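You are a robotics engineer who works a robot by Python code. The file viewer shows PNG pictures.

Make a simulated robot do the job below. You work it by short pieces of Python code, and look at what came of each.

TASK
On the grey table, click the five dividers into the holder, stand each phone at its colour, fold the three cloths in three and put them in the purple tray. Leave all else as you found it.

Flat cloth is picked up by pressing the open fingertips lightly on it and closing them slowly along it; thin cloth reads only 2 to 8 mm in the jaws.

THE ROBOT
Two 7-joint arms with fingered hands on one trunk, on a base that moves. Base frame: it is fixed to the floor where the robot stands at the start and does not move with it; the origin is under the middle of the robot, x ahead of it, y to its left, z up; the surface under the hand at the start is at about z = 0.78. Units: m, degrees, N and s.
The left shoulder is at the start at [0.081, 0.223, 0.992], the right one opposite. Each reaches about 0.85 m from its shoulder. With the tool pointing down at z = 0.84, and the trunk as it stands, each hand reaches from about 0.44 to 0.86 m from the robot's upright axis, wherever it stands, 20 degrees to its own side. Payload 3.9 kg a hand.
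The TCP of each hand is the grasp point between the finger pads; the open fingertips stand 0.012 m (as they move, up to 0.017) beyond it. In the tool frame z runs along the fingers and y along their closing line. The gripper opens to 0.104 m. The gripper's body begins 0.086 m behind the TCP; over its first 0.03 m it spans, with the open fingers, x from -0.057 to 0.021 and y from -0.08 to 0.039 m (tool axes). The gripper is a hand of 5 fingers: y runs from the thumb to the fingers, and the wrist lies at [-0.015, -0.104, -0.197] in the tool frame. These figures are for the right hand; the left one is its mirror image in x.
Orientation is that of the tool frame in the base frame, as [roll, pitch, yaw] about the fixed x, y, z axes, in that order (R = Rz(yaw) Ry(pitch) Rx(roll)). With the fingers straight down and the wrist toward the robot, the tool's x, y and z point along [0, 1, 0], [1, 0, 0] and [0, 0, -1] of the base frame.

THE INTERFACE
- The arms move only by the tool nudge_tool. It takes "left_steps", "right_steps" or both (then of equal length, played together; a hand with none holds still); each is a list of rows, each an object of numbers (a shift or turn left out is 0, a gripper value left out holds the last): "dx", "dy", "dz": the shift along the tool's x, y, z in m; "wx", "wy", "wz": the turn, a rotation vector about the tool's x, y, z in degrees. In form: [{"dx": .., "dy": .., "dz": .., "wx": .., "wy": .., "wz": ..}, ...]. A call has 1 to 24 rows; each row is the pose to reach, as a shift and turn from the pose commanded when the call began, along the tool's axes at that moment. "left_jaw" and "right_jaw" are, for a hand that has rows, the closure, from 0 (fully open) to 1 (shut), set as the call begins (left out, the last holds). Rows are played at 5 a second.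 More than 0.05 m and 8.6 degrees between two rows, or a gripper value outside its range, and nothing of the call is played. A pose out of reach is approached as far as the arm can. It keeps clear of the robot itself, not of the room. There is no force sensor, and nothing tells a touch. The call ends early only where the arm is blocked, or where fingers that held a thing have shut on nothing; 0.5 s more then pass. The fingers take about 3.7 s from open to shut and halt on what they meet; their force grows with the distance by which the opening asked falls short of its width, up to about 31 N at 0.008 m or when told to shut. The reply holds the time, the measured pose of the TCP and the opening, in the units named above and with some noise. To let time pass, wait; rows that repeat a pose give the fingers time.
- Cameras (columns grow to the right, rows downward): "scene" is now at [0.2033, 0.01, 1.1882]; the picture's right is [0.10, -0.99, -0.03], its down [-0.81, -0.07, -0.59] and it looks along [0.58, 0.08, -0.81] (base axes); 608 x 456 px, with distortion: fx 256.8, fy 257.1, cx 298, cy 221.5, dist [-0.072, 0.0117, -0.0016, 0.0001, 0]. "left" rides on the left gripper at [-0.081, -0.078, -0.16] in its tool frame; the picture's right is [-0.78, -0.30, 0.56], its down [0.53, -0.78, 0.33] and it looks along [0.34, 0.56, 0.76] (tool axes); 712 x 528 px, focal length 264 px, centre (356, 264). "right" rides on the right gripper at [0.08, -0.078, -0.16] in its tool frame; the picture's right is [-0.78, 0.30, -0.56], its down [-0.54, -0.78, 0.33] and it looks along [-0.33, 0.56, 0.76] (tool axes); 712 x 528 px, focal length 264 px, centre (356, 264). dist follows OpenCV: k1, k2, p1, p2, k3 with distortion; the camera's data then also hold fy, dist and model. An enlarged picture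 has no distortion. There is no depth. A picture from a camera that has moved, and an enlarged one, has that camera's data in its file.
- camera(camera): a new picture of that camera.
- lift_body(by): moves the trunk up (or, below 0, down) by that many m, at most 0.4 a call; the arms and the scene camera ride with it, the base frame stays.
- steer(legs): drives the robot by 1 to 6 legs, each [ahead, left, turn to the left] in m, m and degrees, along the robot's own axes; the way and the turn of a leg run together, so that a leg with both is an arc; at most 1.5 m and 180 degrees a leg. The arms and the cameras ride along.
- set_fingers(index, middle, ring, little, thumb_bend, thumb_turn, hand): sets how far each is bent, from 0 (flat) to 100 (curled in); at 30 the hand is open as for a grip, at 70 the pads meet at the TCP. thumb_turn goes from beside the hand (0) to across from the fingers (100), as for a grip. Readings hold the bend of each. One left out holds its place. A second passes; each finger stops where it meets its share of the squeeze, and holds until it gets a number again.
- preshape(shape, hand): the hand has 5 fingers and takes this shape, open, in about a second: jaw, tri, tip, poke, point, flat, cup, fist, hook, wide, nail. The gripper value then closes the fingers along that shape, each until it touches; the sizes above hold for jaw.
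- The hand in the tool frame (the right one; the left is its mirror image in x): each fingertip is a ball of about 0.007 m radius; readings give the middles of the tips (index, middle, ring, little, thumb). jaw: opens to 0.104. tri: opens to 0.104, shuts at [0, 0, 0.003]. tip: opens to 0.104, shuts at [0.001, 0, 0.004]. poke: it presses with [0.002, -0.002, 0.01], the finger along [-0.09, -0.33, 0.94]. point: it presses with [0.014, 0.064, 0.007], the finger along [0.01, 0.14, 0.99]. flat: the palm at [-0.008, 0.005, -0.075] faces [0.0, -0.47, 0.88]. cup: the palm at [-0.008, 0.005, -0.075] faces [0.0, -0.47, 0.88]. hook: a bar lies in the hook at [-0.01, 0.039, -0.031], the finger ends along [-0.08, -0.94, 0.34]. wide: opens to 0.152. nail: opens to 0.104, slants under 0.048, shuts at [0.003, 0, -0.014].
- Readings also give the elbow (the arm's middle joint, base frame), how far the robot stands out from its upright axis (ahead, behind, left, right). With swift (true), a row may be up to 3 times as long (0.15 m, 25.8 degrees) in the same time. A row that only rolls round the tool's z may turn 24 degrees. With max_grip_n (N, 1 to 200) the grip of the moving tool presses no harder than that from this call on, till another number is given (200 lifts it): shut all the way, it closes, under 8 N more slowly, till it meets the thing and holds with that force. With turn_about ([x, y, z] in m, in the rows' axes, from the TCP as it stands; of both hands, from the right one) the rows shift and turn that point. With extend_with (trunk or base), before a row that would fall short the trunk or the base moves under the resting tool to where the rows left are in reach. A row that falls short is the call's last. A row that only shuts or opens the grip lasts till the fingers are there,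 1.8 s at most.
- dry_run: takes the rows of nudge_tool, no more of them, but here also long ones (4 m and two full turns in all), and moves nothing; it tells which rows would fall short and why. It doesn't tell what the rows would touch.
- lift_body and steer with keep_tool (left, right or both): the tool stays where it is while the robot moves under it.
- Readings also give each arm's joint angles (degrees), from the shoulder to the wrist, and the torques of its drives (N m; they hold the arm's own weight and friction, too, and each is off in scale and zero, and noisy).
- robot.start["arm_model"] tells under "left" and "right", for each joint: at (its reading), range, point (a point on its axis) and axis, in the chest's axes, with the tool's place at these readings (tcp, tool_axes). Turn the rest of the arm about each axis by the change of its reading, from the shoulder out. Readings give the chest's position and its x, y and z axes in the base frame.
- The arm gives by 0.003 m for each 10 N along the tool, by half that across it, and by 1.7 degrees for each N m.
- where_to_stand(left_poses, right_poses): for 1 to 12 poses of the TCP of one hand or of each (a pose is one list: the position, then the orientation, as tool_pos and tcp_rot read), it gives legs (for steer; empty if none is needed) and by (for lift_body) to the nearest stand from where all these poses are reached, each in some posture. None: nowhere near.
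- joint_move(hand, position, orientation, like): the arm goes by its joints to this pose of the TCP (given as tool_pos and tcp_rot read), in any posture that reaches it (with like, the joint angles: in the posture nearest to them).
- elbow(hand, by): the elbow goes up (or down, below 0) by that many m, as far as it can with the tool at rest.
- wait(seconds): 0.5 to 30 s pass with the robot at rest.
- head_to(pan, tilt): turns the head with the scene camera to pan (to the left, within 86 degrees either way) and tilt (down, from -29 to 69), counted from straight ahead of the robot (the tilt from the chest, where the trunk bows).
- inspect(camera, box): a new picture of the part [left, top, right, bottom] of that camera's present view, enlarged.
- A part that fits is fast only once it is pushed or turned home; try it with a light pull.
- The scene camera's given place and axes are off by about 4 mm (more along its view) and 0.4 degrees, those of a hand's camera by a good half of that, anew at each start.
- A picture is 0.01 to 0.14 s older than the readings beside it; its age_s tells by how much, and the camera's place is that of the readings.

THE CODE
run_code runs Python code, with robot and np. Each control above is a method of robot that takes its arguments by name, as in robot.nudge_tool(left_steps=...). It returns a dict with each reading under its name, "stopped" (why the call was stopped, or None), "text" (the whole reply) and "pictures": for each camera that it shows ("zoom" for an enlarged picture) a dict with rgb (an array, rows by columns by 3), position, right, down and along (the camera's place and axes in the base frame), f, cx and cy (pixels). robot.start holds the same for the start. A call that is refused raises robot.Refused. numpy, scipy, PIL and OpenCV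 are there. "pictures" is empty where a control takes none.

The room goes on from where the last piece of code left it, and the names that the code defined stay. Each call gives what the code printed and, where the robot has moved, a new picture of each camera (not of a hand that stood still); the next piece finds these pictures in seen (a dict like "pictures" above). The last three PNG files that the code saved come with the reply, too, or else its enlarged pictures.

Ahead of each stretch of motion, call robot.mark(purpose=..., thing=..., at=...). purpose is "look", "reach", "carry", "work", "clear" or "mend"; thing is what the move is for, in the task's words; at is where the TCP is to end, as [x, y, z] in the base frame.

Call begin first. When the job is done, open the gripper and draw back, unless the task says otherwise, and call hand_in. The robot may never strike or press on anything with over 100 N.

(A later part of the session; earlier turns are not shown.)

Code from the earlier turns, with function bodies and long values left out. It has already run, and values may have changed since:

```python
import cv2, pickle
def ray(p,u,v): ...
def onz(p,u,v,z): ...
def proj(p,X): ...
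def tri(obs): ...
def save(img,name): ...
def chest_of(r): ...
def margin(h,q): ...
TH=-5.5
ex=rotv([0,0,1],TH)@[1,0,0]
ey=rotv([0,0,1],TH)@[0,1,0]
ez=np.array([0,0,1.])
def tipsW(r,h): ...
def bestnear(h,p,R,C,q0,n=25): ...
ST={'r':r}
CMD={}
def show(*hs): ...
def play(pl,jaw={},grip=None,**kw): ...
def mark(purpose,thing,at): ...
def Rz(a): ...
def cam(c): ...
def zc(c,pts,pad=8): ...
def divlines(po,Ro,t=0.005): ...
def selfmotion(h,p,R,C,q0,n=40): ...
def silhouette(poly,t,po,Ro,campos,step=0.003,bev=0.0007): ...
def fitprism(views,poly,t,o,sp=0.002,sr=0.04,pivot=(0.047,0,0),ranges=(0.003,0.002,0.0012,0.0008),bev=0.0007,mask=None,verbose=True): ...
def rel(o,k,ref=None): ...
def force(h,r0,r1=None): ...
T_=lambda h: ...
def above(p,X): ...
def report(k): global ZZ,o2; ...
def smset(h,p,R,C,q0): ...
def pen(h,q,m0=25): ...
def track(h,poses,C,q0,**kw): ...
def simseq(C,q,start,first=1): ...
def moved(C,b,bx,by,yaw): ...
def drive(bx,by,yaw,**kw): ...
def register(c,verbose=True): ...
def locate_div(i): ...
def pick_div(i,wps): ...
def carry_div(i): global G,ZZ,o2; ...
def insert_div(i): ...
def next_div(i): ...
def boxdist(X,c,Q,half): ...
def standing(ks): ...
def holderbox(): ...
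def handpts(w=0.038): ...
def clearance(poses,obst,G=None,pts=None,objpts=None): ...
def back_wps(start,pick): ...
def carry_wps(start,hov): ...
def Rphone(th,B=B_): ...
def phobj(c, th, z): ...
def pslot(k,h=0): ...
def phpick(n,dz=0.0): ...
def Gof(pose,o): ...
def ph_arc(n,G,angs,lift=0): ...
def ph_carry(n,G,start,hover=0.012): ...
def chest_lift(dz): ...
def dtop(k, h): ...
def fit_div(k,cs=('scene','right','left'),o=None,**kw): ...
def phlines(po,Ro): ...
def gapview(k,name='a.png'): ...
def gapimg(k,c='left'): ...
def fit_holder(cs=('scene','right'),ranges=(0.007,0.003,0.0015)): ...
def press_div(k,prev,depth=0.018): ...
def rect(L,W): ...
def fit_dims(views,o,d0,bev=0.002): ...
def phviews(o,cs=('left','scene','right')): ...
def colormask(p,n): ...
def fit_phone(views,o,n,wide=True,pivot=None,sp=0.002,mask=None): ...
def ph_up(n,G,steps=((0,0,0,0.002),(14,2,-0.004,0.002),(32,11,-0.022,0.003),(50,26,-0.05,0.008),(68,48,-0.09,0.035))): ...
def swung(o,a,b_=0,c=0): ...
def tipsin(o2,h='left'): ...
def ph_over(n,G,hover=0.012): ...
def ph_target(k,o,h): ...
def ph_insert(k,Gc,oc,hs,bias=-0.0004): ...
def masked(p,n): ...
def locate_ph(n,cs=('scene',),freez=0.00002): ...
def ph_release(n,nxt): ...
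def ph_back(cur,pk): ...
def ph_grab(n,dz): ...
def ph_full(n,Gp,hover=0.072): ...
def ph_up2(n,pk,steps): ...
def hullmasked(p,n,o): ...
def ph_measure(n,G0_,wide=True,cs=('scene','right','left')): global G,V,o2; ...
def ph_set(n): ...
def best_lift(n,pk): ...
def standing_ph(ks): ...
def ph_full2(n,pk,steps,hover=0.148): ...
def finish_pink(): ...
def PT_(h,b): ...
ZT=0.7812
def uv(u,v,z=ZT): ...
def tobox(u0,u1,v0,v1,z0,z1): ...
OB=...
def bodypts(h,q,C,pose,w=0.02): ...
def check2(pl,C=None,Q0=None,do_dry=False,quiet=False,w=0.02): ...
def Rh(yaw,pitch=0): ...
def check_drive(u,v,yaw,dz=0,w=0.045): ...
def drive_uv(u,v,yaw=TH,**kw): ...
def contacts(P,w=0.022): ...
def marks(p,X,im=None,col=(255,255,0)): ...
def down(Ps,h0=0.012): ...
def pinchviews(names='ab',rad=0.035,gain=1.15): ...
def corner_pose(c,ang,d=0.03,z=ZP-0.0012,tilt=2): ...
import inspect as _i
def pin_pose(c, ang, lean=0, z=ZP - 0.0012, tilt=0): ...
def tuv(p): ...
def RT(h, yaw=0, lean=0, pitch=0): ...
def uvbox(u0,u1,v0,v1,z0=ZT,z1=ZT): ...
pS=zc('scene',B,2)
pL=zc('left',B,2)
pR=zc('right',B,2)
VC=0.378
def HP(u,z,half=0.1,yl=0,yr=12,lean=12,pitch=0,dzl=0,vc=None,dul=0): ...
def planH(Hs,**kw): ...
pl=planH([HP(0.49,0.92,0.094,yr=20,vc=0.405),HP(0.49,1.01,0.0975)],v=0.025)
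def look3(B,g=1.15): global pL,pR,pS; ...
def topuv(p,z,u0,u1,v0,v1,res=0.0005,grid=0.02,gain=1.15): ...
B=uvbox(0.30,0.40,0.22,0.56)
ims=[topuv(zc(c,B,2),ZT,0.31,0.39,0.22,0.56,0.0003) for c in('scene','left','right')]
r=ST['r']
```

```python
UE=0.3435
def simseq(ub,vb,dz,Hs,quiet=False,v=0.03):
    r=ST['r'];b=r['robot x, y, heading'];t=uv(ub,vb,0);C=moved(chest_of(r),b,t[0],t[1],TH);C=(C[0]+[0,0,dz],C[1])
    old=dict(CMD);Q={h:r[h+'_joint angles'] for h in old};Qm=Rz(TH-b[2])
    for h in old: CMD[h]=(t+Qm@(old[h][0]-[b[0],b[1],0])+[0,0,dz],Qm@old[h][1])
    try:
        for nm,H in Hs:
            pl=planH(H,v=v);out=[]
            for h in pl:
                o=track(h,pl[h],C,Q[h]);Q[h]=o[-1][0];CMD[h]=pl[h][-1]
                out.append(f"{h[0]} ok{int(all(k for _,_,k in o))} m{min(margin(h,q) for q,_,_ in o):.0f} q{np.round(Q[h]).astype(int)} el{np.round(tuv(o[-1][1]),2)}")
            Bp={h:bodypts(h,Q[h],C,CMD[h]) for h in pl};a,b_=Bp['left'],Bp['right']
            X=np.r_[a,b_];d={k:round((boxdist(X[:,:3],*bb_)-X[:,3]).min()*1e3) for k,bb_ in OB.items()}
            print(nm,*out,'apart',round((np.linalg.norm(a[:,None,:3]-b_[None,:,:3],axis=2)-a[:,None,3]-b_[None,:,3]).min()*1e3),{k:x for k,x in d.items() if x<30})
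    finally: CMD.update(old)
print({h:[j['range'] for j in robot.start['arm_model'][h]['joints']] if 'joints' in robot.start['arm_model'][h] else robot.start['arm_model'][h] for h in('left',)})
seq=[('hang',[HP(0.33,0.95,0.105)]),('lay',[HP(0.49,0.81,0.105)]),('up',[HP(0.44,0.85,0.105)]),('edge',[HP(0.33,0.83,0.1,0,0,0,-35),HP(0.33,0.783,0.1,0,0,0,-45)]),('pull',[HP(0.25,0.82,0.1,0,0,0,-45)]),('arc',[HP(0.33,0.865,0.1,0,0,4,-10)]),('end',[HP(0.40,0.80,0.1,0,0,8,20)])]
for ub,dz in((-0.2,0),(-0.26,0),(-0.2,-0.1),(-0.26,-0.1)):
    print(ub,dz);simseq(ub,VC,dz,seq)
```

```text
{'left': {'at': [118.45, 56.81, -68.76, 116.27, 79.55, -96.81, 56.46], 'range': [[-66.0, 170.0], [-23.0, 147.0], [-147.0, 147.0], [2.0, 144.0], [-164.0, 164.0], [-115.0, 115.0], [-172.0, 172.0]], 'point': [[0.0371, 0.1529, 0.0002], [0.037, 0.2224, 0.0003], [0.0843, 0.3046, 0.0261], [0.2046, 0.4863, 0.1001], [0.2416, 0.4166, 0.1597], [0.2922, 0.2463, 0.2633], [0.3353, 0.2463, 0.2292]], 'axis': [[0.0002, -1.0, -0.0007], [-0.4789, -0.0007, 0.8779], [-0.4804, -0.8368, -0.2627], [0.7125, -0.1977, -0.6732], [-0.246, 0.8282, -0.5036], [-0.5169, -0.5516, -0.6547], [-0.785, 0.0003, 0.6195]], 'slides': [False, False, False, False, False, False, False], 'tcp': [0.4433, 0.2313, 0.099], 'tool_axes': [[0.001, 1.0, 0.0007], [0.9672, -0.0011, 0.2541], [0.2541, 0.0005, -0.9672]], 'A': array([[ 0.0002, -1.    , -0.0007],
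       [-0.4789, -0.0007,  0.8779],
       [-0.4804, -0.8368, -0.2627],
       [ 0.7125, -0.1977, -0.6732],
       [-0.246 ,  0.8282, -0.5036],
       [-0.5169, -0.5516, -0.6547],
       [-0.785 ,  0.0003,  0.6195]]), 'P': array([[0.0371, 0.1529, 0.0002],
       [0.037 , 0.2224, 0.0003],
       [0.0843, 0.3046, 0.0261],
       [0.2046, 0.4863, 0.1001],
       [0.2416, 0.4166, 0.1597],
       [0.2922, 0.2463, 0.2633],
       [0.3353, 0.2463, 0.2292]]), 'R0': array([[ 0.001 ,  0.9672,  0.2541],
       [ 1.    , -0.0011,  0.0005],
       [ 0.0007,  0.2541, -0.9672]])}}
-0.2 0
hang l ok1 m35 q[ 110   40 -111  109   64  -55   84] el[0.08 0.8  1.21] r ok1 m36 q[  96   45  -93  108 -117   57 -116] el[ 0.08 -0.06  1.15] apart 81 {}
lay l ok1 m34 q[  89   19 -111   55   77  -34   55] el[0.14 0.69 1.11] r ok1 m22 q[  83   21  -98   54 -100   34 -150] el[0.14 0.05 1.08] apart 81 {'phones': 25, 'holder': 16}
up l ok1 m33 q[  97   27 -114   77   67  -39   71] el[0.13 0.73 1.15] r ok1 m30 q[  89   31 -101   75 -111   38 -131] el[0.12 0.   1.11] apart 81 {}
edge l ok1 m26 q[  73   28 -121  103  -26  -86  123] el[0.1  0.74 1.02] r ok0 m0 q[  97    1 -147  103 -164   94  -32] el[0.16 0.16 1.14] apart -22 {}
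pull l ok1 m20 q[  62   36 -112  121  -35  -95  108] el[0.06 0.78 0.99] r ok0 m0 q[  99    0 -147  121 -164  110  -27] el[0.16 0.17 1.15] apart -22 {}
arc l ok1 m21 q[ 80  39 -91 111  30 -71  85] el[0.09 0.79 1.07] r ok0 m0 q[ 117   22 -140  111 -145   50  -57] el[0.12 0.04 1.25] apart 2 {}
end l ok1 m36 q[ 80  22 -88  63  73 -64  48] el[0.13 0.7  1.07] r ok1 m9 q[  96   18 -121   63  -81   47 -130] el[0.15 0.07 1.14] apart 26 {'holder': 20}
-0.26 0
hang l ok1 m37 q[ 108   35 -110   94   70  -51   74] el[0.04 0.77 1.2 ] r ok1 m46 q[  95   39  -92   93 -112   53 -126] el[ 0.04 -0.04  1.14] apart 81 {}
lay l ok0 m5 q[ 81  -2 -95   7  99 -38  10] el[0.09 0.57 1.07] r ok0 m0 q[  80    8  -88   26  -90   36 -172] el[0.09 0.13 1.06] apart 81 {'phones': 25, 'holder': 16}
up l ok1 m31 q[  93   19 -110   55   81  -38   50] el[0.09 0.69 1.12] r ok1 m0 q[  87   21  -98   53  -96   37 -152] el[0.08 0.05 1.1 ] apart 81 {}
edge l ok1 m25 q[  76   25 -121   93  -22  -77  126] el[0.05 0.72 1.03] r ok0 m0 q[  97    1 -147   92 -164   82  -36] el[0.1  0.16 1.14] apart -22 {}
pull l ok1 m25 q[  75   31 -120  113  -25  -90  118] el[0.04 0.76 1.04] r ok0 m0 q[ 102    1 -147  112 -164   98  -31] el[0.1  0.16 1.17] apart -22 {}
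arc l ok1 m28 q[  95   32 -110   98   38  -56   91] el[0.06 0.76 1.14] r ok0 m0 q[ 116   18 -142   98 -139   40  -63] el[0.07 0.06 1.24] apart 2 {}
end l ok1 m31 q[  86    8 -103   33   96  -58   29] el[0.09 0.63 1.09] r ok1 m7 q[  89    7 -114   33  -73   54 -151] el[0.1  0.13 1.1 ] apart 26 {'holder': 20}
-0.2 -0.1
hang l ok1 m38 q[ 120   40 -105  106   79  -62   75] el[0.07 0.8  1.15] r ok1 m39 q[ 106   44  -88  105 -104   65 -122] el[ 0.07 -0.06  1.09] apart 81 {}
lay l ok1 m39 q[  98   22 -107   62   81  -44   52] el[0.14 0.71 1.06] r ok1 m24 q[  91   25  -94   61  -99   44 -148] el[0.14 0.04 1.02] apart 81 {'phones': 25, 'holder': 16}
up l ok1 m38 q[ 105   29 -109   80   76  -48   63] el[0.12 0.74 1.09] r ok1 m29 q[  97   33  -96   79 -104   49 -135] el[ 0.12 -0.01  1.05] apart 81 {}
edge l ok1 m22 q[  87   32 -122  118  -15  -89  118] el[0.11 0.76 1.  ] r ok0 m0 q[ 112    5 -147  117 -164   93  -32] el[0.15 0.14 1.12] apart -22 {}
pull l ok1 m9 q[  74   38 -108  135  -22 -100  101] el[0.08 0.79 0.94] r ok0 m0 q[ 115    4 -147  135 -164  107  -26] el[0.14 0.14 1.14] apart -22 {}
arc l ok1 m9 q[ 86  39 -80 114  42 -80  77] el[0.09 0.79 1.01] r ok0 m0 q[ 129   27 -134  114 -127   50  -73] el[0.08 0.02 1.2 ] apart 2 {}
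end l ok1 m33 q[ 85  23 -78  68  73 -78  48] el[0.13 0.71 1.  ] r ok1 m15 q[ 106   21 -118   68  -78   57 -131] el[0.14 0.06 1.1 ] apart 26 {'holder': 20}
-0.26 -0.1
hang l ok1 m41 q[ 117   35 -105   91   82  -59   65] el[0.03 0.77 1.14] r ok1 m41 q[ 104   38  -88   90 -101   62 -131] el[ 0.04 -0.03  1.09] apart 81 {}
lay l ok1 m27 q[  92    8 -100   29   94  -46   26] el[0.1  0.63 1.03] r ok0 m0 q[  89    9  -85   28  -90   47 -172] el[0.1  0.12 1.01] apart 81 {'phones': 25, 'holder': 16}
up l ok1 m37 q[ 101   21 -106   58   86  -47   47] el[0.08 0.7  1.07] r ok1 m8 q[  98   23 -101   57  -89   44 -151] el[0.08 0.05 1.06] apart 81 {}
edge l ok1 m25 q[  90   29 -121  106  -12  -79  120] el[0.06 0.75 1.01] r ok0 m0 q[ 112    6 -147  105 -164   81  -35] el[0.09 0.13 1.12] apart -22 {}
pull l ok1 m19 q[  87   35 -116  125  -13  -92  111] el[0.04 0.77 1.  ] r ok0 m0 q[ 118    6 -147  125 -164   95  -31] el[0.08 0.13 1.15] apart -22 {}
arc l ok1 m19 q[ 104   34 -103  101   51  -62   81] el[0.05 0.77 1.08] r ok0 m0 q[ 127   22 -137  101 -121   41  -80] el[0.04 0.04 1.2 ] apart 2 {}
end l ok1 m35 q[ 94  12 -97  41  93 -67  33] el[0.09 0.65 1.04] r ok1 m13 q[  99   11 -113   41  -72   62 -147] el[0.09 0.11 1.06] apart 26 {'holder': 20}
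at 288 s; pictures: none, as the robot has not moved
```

```python
def mkseq(le,pe=-45,ye=0):
    return [('hang',[HP(0.33,0.95,0.105)]),('lay',[HP(0.49,0.81,0.105)]),('edge',[HP(0.44,0.85,0.105),HP(0.33,0.83,0.1,ye,ye,le,-35),HP(0.33,0.783,0.1,ye,ye,le,pe)]),('pull',[HP(0.25,0.82,0.1,ye,ye,le,pe+10)]),('arc',[HP(0.33,0.865,0.1,ye,ye,le*0.7,-10)]),('end',[HP(0.40,0.80,0.1,ye,ye,10,20)])]
for ub,dz,le,pe,ye in((-0.2,-0.1,25,-40,0),(-0.2,-0.1,10,-40,20),(-0.2,-0.1,25,-40,20),(-0.2,-0.2,15,-40,15)):
    print(ub,dz,le,pe,ye);simseq(ub,VC,dz,mkseq(le,pe,ye))
```

```text
-0.2 -0.1 25 -40 0
hang l ok1 m38 q[ 120   40 -105  106   79  -62   75] el[0.07 0.8  1.15] r ok1 m39 q[ 106   44  -88  105 -104   65 -122] el[ 0.07 -0.06  1.09] apart 81 {}
lay l ok1 m39 q[  98   22 -107   62   81  -44   52] el[0.14 0.71 1.06] r ok1 m24 q[  91   25  -94   61  -99   44 -148] el[0.14 0.04 1.02] apart 81 {'phones': 25, 'holder': 16}
edge l ok1 m23 q[  73   50 -103  117  -29  -51  126] el[0.04 0.84 0.95] r ok1 m0 q[   9   10  -12  117 -164   39 -164] el[-0.12  0.1   0.72] apart 136 {'table': 26, 'wood': 18, 'sweater': 9}
pull l ok1 m8 q[  89   55 -114  136  -10  -60  122] el[0.03 0.86 1.01] r ok0 m0 q[   4   -3   -4  136 -164   68 -172] el[-0.15  0.17  0.71] apart 136 {}
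arc l ok1 m9 q[ 116   42 -119  116   47  -47  101] el[0.07 0.81 1.13] r ok0 m0 q[  47   25  -31  116 -150   89 -131] el[0.05 0.03 0.83] apart 87 {}
end l ok1 m26 q[ 106   22 -118   68  104  -55   49] el[0.13 0.7  1.1 ] r ok1 m17 q[  72   18  -52   69 -127   90 -138] el[0.13 0.07 0.93] apart 39 {'holder': 18}
-0.2 -0.1 10 -40 20
hang l ok1 m38 q[ 120   40 -105  106   79  -62   75] el[0.07 0.8  1.15] r ok1 m39 q[ 106   44  -88  105 -104   65 -122] el[ 0.07 -0.06  1.09] apart 81 {}
lay l ok1 m39 q[  98   22 -107   62   81  -44   52] el[0.14 0.71 1.06] r ok1 m24 q[  91   25  -94   61  -99   44 -148] el[0.14 0.04 1.02] apart 81 {'phones': 25, 'holder': 16}
edge l ok1 m22 q[  83   47 -112  118  -23  -55  103] el[0.06 0.83 0.99] r ok0 m0 q[  16   23  -21  118 -164   42 -172] el[-0.09  0.03  0.74] apart 105 {}
pull l ok1 m7 q[  99   50 -121  137   -4  -62  101] el[0.05 0.84 1.05] r ok0 m0 q[  12   17  -16  136 -164   69 -172] el[-0.1   0.06  0.73] apart 105 {}
arc l ok1 m9 q[ 119   41 -122  114   52  -41   76] el[0.07 0.8  1.14] r ok0 m0 q[  52   28  -35  114 -143   86 -150] el[0.06 0.01 0.85] apart 86 {}
end l ok1 m25 q[ 103   25 -114   66  114  -50   21] el[0.13 0.72 1.08] r ok1 m13 q[  73   23  -55   67 -112   80 -159] el[0.12 0.04 0.94] apart 105 {'holder': 25}
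-0.2 -0.1 25 -40 20
hang l ok1 m38 q[ 120   40 -105  106   79  -62   75] el[0.07 0.8  1.15] r ok1 m39 q[ 106   44  -88  105 -104   65 -122] el[ 0.07 -0.06  1.09] apart 81 {}
lay l ok1 m39 q[  98   22 -107   62   81  -44   52] el[0.14 0.71 1.06] r ok1 m24 q[  91   25  -94   61  -99   44 -148] el[0.14 0.04 1.02] apart 81 {'phones': 25, 'holder': 16}
edge l ok1 m27 q[ 62  54 -89 113 -38 -31 112] el[0.01 0.85 0.93] r ok1 m1 q[  20   37  -32  113 -161   23 -154] el[-0.08 -0.03  0.78] apart 186 {'wood': 18, 'sweater': 18}
pull l ok1 m11 q[  76   63 -100  133  -15  -39  102] el[-0.01  0.88  0.98] r ok1 m6 q[  13   37  -23  133 -154   46 -153] el[-0.11 -0.04  0.78] apart 186 {}
arc l ok1 m13 q[ 110   48 -115  113   50  -33   74] el[0.05 0.83 1.1 ] r ok1 m12 q[  50   35  -36  114 -134   72 -146] el[ 0.04 -0.02  0.86] apart 150 {}
end l ok1 m25 q[ 104   25 -115   66  115  -49   20] el[0.13 0.72 1.08] r ok1 m15 q[  76   24  -61   67 -107   77 -157] el[0.12 0.04 0.95] apart 105 {'holder': 25}
-0.2 -0.2 15 -40 15
hang l ok1 m40 q[ 128   38 -100   97   91  -70   66] el[0.06 0.78 1.09] r ok1 m41 q[ 115   40  -83   97  -94   74 -128] el[ 0.07 -0.04  1.03] apart 81 {}
lay l ok1 m43 q[ 107   22 -103   61   88  -53   47] el[0.13 0.71 1.  ] r ok1 m22 q[ 101   24  -94   60  -92   53 -150] el[0.13 0.04 0.98] apart 81 {'phones': 25, 'holder': 16}
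edge l ok1 m18 q[  95   52 -108  126   -7  -52  101] el[0.05 0.85 0.94] r ok0 m0 q[  23   13  -15  126 -164   60 -172] el[-0.05  0.09  0.64] apart 118 {}
pull l ok1 m3 q[ 116   55 -117  141   15  -58  101] el[0.02 0.86 1.01] r ok0 m0 q[  33   23  -21  141 -159   85 -151] el[-0.01  0.03  0.68] apart 118 {}
arc l ok1 m6 q[ 132   41 -121  112   72  -42   70] el[0.04 0.8  1.09] r ok1 m6 q[  66   27  -34  112 -135   95 -142] el[0.1  0.02 0.81] apart 90 {}
end l ok1 m25 q[ 114   24 -115   66  118  -60   27] el[0.12 0.72 1.04] r ok1 m21 q[  84   22  -56   66 -109   89 -151] el[0.14 0.05 0.9 ] apart 87 {'holder': 22}
at 288 s; pictures: none, as the robot has not moved
```

```python
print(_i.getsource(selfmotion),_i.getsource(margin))
def chestAt(ub,vb,dz,yaw=TH):
    r=ST['r'];b=r['robot x, y, heading'];t=uv(ub,vb,0);C=moved(chest_of(r),b,t[0],t[1],yaw);return (C[0]+[0,0,dz],C[1])
for ub,dz in((-0.2,0),(-0.2,-0.1),(-0.25,-0.15)):
    C=chestAt(ub,VC,dz)
    for pe,le,ye in((-25,0,0),(-30,0,0),(-30,-10,15),(-35,0,20),(-40,-10,25)):
        p,R=HP(0.33,0.783,0.1,ye,ye,le,pe)['right']
        q=bestnear('right',p,R,C,[105,20,-125,105,-150,70,-60],120)
        print(ub,dz,pe,le,ye,None if q is None else (np.round(q).astype(int),round(margin('right',q))))
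```

```text
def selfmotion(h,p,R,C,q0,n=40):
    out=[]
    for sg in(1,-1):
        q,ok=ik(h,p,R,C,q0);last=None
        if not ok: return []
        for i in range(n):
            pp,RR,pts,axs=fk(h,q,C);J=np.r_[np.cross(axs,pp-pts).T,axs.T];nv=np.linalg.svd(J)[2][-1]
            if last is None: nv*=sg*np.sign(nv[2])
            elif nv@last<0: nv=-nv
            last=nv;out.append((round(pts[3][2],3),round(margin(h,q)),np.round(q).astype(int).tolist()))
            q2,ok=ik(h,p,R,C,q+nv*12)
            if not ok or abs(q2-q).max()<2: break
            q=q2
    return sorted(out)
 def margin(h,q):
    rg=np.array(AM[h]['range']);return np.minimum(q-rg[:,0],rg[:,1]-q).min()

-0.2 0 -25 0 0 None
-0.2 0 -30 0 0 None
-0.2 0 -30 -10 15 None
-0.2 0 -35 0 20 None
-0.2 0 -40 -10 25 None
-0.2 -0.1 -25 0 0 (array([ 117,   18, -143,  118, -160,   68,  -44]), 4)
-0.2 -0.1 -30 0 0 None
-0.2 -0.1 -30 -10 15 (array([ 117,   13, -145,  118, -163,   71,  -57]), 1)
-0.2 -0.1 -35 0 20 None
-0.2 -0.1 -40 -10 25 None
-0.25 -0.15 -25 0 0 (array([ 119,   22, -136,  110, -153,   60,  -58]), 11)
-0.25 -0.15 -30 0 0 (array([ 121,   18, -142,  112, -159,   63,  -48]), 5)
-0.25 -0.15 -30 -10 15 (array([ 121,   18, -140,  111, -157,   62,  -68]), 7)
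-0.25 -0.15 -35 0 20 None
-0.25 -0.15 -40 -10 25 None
at 288 s; pictures: none, as the robot has not moved
```

```python
VC=0.385
print(check_drive(-0.215,0.376,TH,w=0.01))
mark('carry','red cloth',uv(0.34,0.287,1.01))
r=drive_uv(-0.215,0.376);print(r['stopped'])
print(tuv(CMD['left'][0]),tuv(CMD['right'][0]),tuv(r['robot x, y, heading'][:2]))
pl=planH([HP(0.315,0.975,0.103),HP(0.32,0.87,0.104),HP(0.37,0.84,0.104),HP(0.43,0.835,0.104,dul=-0.008)],v=0.022)
print(len(pl['left']),check2(pl,do_dry=True))
```

```text
drive clear {} legs 0.544
True
base [-0.1742, 0.3937, -5.6] [-0.1856, 0.3944, 1.1408]
None
[0.3389 0.4825 1.0099] [0.3396 0.2876 1.0097] [-0.2111  0.3752]
left 14 ok True margin 32 q [  96   28 -115   77   65  -38   72] elbow [0.18 0.72 1.14] {}
right 14 ok True margin 36 q [  85   29  -98   72 -113   39 -132] elbow [0.11 0.   1.09] {'holder': 35}
 hands apart 68
dry 14 rows: every row is in reach
left fingertips at the last pose, as now bent (base frame): [[0.473, 0.443, 0.833], [0.466, 0.467, 0.891], [0.465, 0.485, 0.894], [0.466, 0.497, 0.896], [0.458, 0.446, 0.833]]
right fingertips at the last pose, as now bent (base frame): [[0.458, 0.242, 0.832], [0.451, 0.217, 0.891], [0.451, 0.2, 0.895], [0.452, 0.187, 0.897], [0.445, 0.239, 0.831]]
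14 True
at 290 s; pictures: scene, right, left
```

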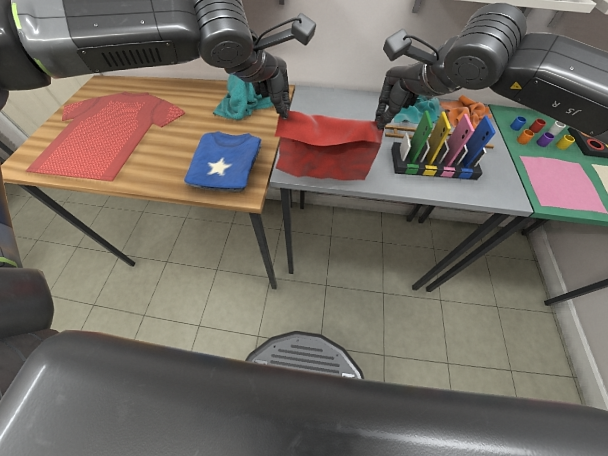

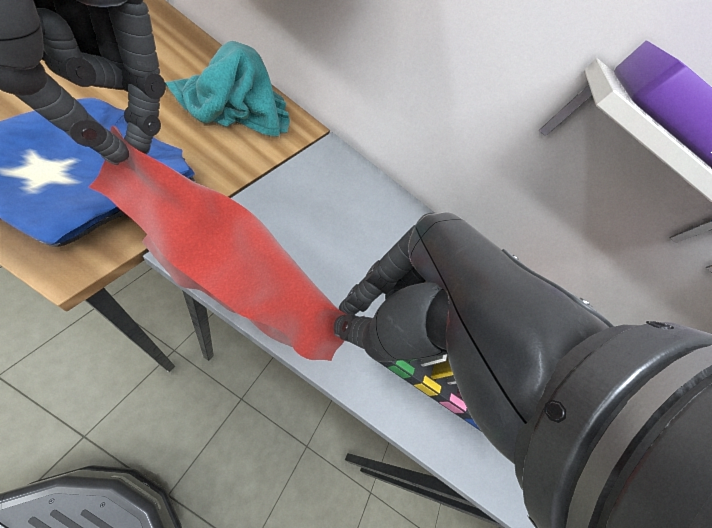

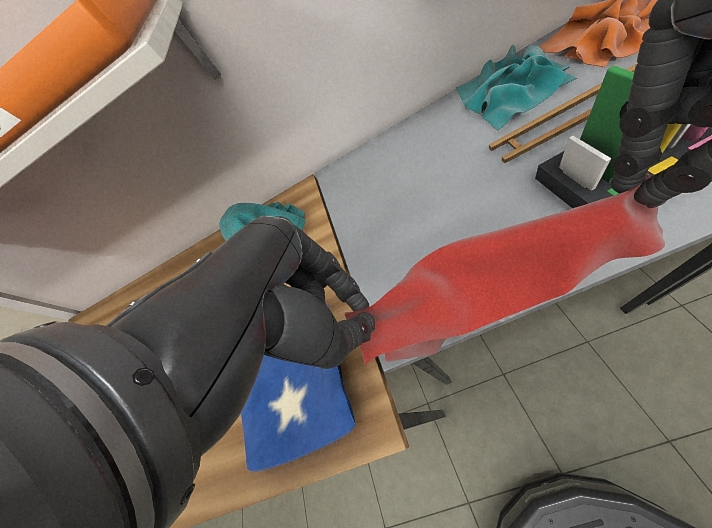

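```python
mark('work','red cloth',pl['right'][-1][0])
r=play(pl);show()
for h in('left','right'): print(h,np.array(r[h+'_fingertips'])[[0,4]])
look3(uvbox(0.31,0.47,0.25,0.52,ZT-0.03,0.84))
```

```text
left t 293.6 pos [0.4663 0.4464 0.8354] err_mm [-0.6  0.1  0.4] rot_err [-0.  -0.1 -0.2] w 0.0082 q [95.5, 28.7, -114.0, 78.1, 63.8, -38.1, 72.5] bend [70.0, 100.0, 100.0, 100.0, 68.0, 100.0]
right t 293.6 pos [0.4553 0.2386 0.8355] err_mm [0.3 0.1 0.5] rot_err [ 0.2 -0.2 -0.1] w 0.0 q [84.4, 29.4, -96.0, 73.6, -114.9, 39.6, -131.6] bend [68.0, 100.0, 100.0, 100.0, 70.0, 100.0]
left [[-0.0017  0.0073  0.0028]
 [-0.0006 -0.0084  0.0018]]
right [[ 0.0019  0.0041  0.0041]
 [ 0.0004 -0.0092  0.0036]]
at 294 s; pictures: scene, right, left, a.png, b.png, c.png
```

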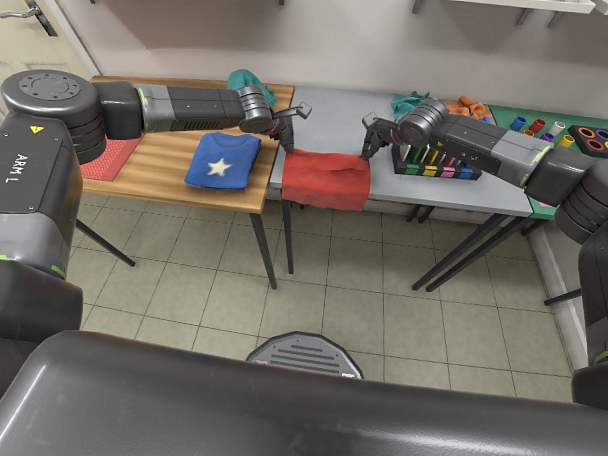

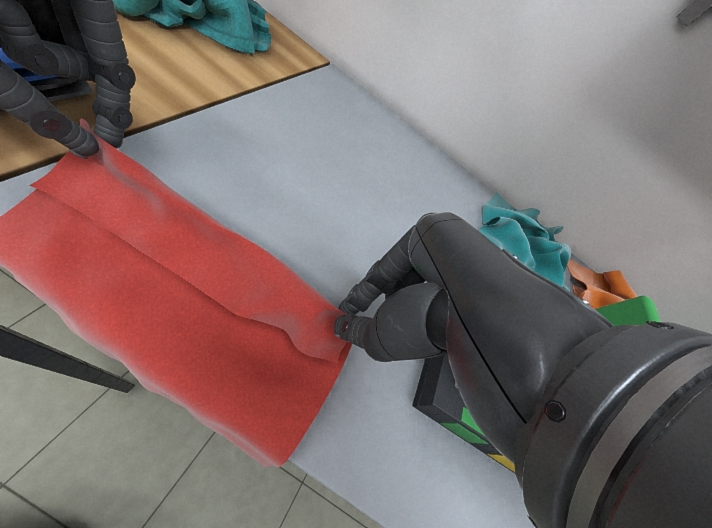

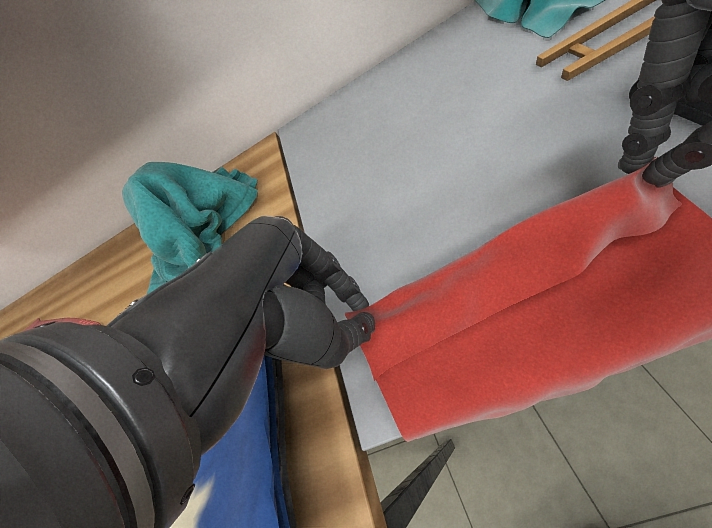

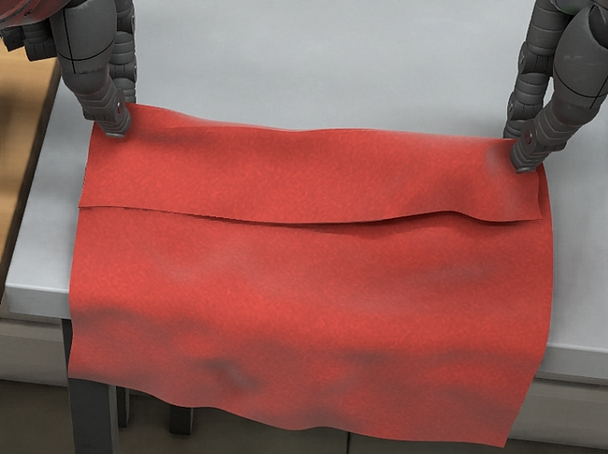

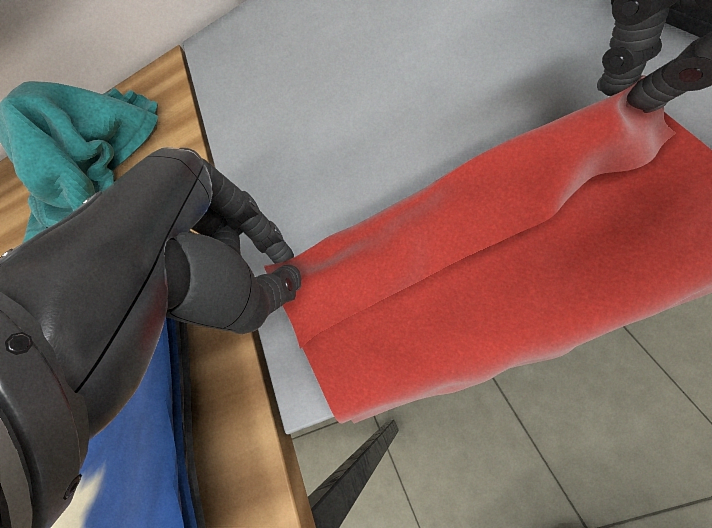

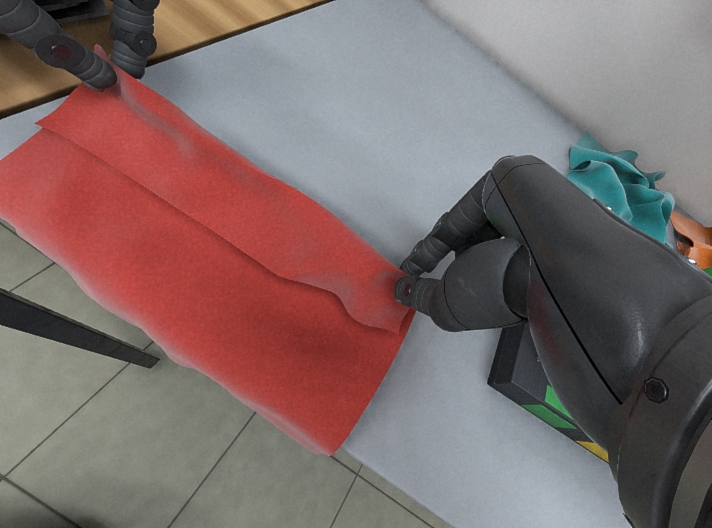

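```python
def onu(p,a,b,u):
    o,d=ray(p,a,b);return o+d*(u-o@ex)/(d@ex)
print(tuv(onu(pS,69,376,0.325)),tuv(onu(pS,504,447,0.325)))
pl=planH([HP(0.485,0.815,0.104,dul=-0.015)],v=0.015)
print(len(pl['left']),check2(pl))
mark('work','red cloth',pl['right'][-1][0])
r=play(pl);show()
look3(uvbox(0.31,0.50,0.25,0.52,ZT-0.01,0.82))
```

```text
[0.325  0.5031 0.7327] [0.325  0.2652 0.7125]
left 6 ok True margin 33 q [  90   21 -112   59   76  -34   56] elbow [0.19 0.68 1.11] {'sweater': 29}
right 6 ok True margin 20 q [  84   18 -100   49  -95   34 -152] elbow [0.13 0.06 1.08] {'phones': 34, 'holder': 25}
 hands apart 78
6 True
left t 296.6 pos [0.5149 0.4419 0.8151] err_mm [0.2 0.2 0.1] rot_err [-0.  -0.1 -0.2] w 0.0082 q [90.3, 21.5, -111.3, 59.9, 74.5, -34.5, 57.0] bend [70.0, 100.0, 100.0, 100.0, 68.0, 100.0]
right t 296.6 pos [0.5091 0.2332 0.8156] err_mm [-0.6 -0.   0.6] rot_err [ 0.2 -0.2 -0.1] w 0.0 q [81.6, 19.5, -93.1, 51.4, -102.2, 36.3, -150.7] bend [68.0, 100.0, 100.0, 100.0, 70.0, 100.0]
at 297 s; pictures: scene, right, left, a.png, b.png, c.png
```

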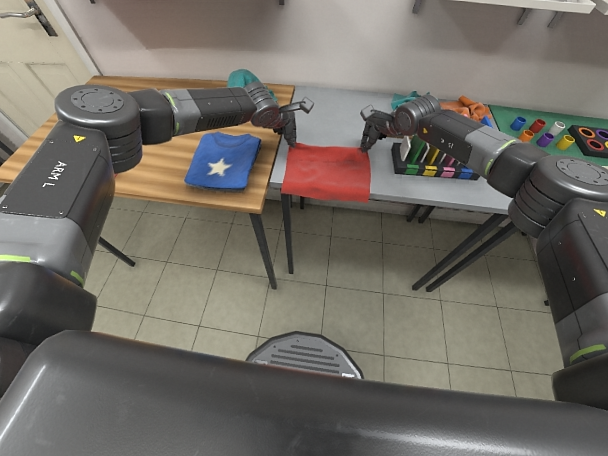

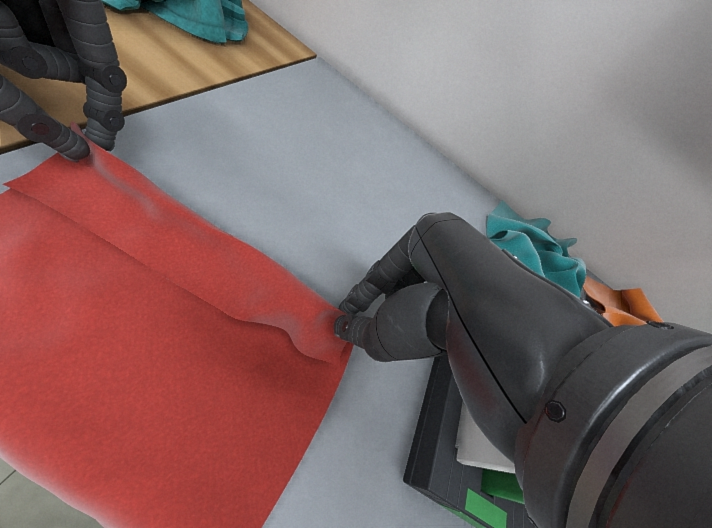

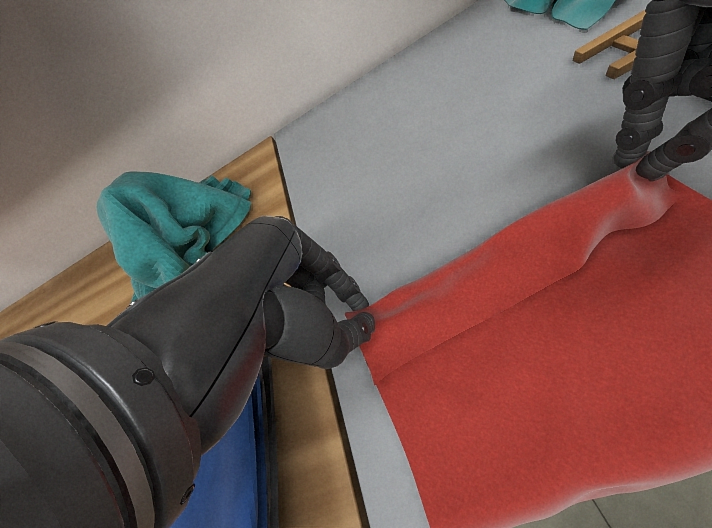

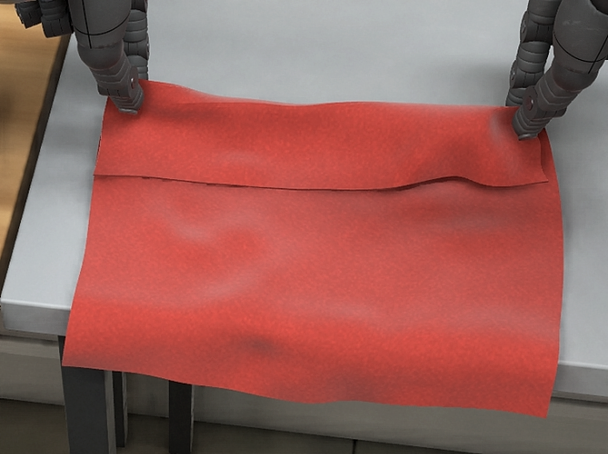

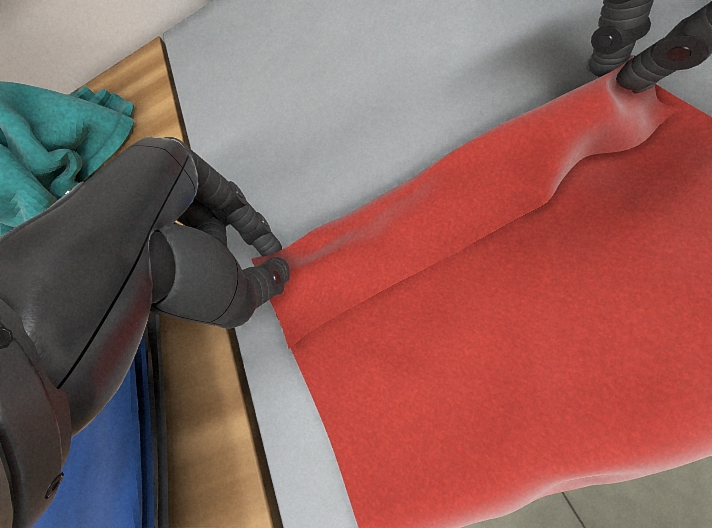

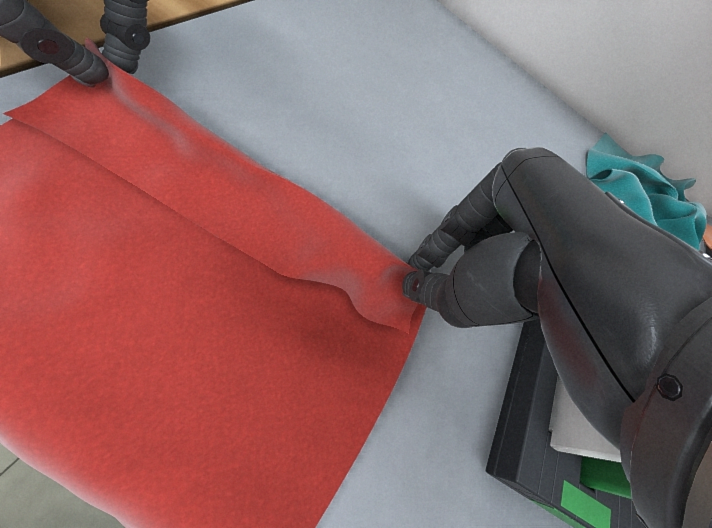

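```python
for n,px in(('BL',(62,365)),('BM',(310,402)),('BR',(546,417))):
    print(n,[np.round(tuv(onz(pS,*px,ZT-d)),3) for d in(0.005,0.015,0.025)])
for n,o in dict(TL=[(pS,93,175),(pL,290,349),(pR,4,114)],TR=[(pS,549,181),(pR,408,333),(pL,674,113)]).items():
    X,e=tri(o);print(n,tuv(X),e)
for h in('left','right'): print(h,tuv(tipsW(ST['r'],h)[[0,4]].mean(0)))
save(np.hstack([topuv(p,ZT+0.002,0.29,0.52,0.23,0.54,0.0005) for p in(pS,cam('left'))]),'a.png')
```

```text
BL [array([0.31 , 0.5  , 0.776]), array([0.318, 0.502, 0.766]), array([0.326, 0.504, 0.756])]
BM [array([0.304, 0.376, 0.776]), array([0.312, 0.376, 0.766]), array([0.32 , 0.375, 0.756])]
BR [array([0.311, 0.262, 0.776]), array([0.319, 0.26 , 0.766]), array([0.326, 0.258, 0.756])]
TL [0.4266 0.5023 0.7917] [0.0007, 0.001, 0.0007]
TR [0.4591 0.2634 0.7865] [0.001, 0.0001, 0.001]
left [0.4696 0.4876 0.8131]
right [0.4817 0.2823 0.812 ]
at 297 s; pictures: a.png
```

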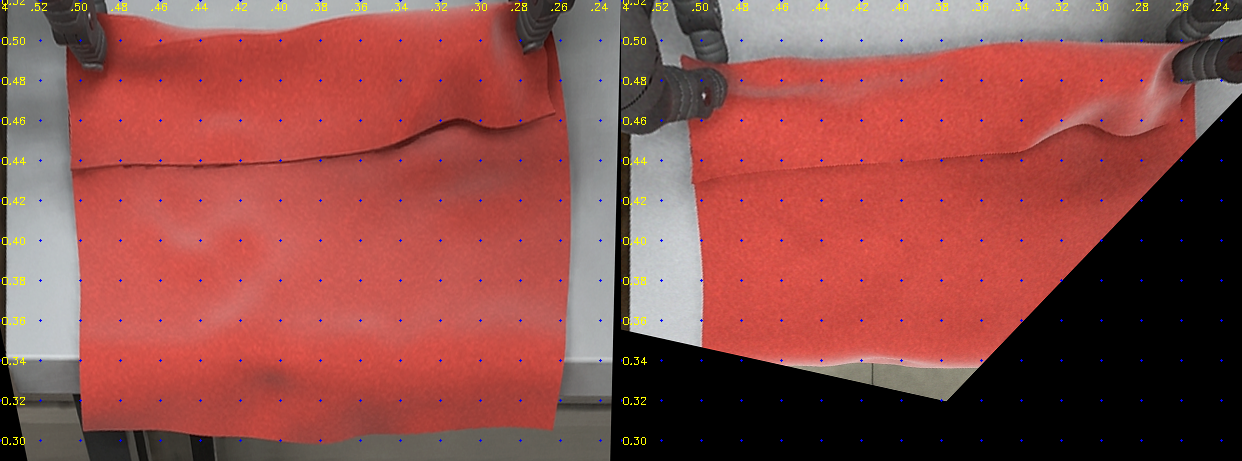

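```python
pl=planH([HP(0.50,0.801,0.104,dul=-0.015)],v=0.012)
old=dict(CMD)
for h in pl: CMD[h]=pl[h][-1]
p2=planH([HP(0.447,0.799,0.104,dul=0.011,pitch=14)],v=0.012);CMD.update(old)
for h in pl: pl[h]=pl[h]+p2[h]
print(len(pl['left']),check2(pl,do_dry=True))
mark('work','red cloth',pl['right'][-1][0])
r=play(pl);show()
look3(uvbox(0.31,0.50,0.25,0.52,ZT-0.01,0.82))
```

```text
left 8 ok True margin 36 q [  86   14 -104   41   95  -48   33] elbow [0.2  0.64 1.09] {'wood': 33, 'sweater': 27}
right 8 ok True margin 10 q [  81   16  -90   45  -91   50 -159] elbow [0.13 0.07 1.07] {'phones': 28, 'holder': 19}
 hands apart 78
dry 8 rows: every row is in reach
left fingertips at the last pose, as now bent (base frame): [[0.508, 0.44, 0.795], [0.516, 0.462, 0.854], [0.515, 0.48, 0.857], [0.517, 0.493, 0.859], [0.494, 0.442, 0.799]]
right fingertips at the last pose, as now bent (base frame): [[0.474, 0.24, 0.796], [0.481, 0.214, 0.854], [0.482, 0.197, 0.857], [0.484, 0.184, 0.859], [0.461, 0.237, 0.798]]
8 True
left t 298.8 pos [0.5033 0.4424 0.7986] err_mm [ 0.5 -0.5 -0.4] rot_err [-0.1 -0.1  0.1] w 0.0082 q [85.9, 14.9, -103.1, 42.7, 93.1, -48.7, 34.6] bend [71.0, 100.0, 100.0, 100.0, 68.0, 100.0]
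right t 298.8 pos [0.4712 0.2373 0.7997] err_mm [-0.7  0.4  0.7] rot_err [-0.1 -0.  -0.2] w 0.0 q [81.1, 17.3, -90.7, 46.8, -92.1, 49.6, -157.2] bend [68.0, 100.0, 100.0, 100.0, 70.0, 100.0]
at 299 s; pictures: scene, right, left, a.png, b.png, c.png
```

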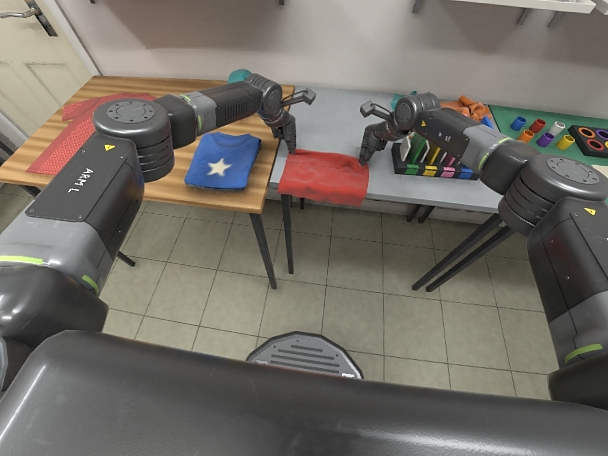

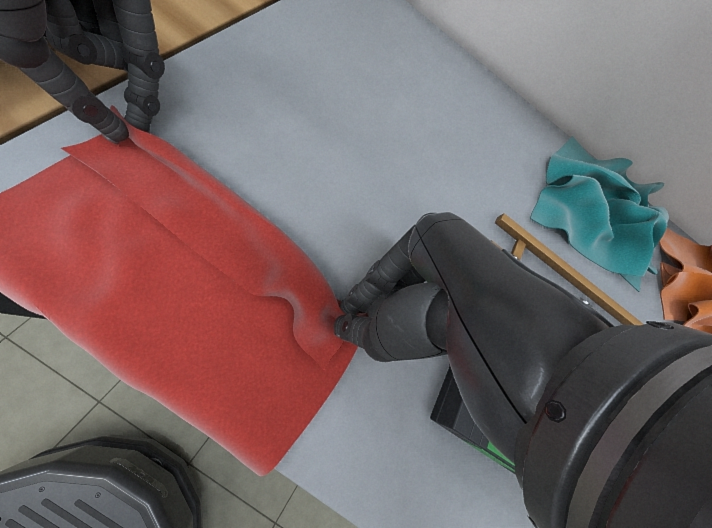

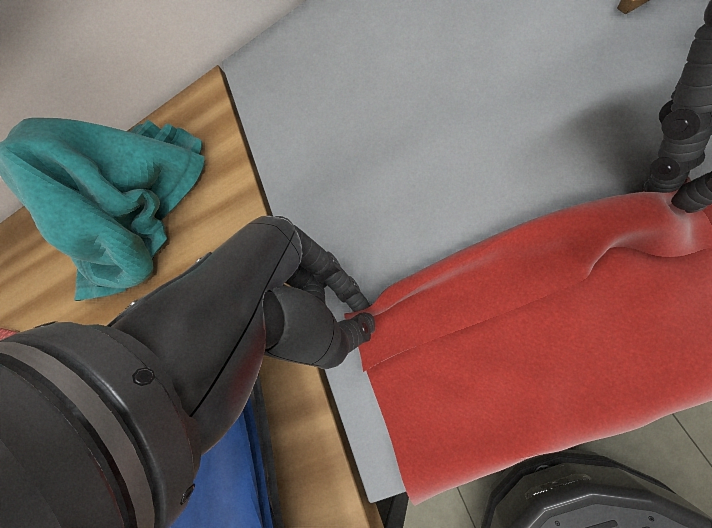

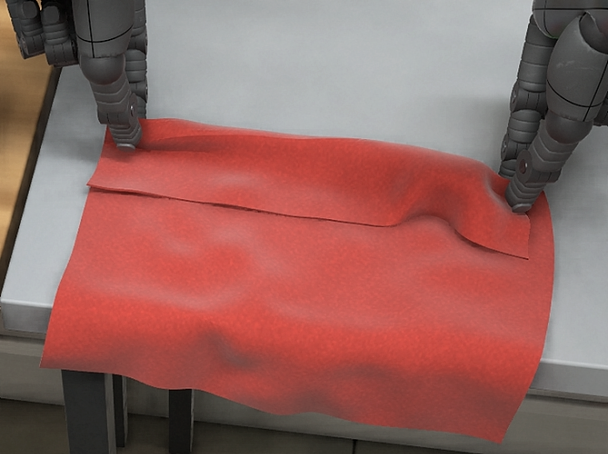

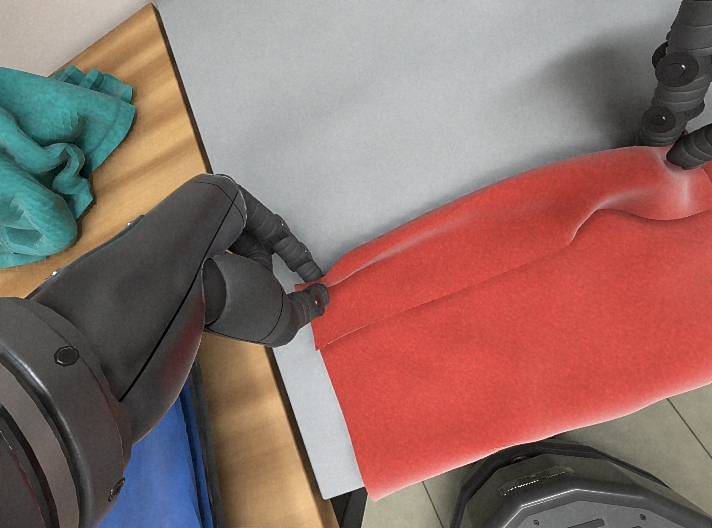

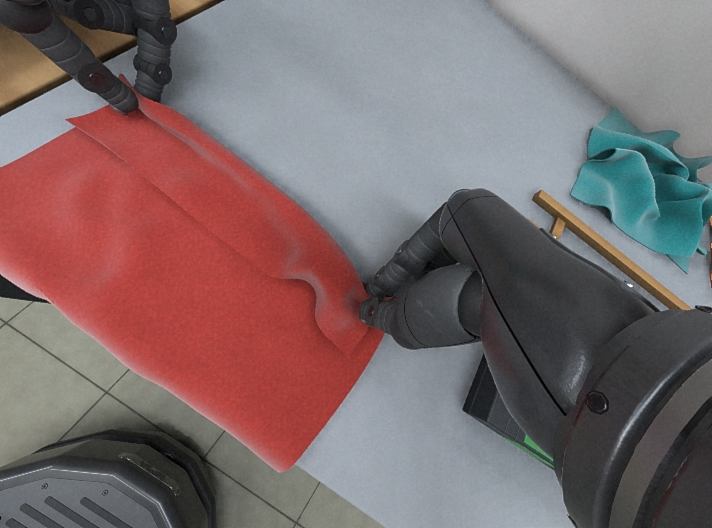

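```python
for n,px in(('BL',(41,366)),('BM',(280,413)),('BR',(502,444))):
    print(n,[np.round(tuv(onz(pS,*px,ZT-d)),3) for d in(0.005,0.015,0.025)])
for n,o in dict(TL=[(pS,87,184),(pL,315,351),(pR,66,120)],TR=[(pS,528,258),(pR,349,359)]).items():
    X,e=tri(o);print(n,tuv(X),e)
for h in('left','right'): print(h,tuv(tipsW(ST['r'],h)[[0,4]].mean(0)))
save(np.hstack([topuv(p,ZT+0.006,0.29,0.52,0.23,0.54,0.00066) for p in(pS,cam('left'),cam('right'))]),'a.png')
```

```text
BL [array([0.308, 0.51 , 0.776]), array([0.316, 0.512, 0.766]), array([0.324, 0.514, 0.756])]
BM [array([0.296, 0.39 , 0.776]), array([0.303, 0.39 , 0.766]), array([0.311, 0.39 , 0.756])]
BR [array([0.292, 0.283, 0.776]), array([0.299, 0.281, 0.766]), array([0.307, 0.279, 0.756])]
TL [0.4222 0.5055 0.7891] [0.0001, 0.0003, 0.0003]
TR [0.4063 0.2723 0.7837] [0.0005, 0.0005]
left [0.4576 0.487  0.7968]
right [0.4428 0.2828 0.7968]
at 300 s; pictures: a.png
```

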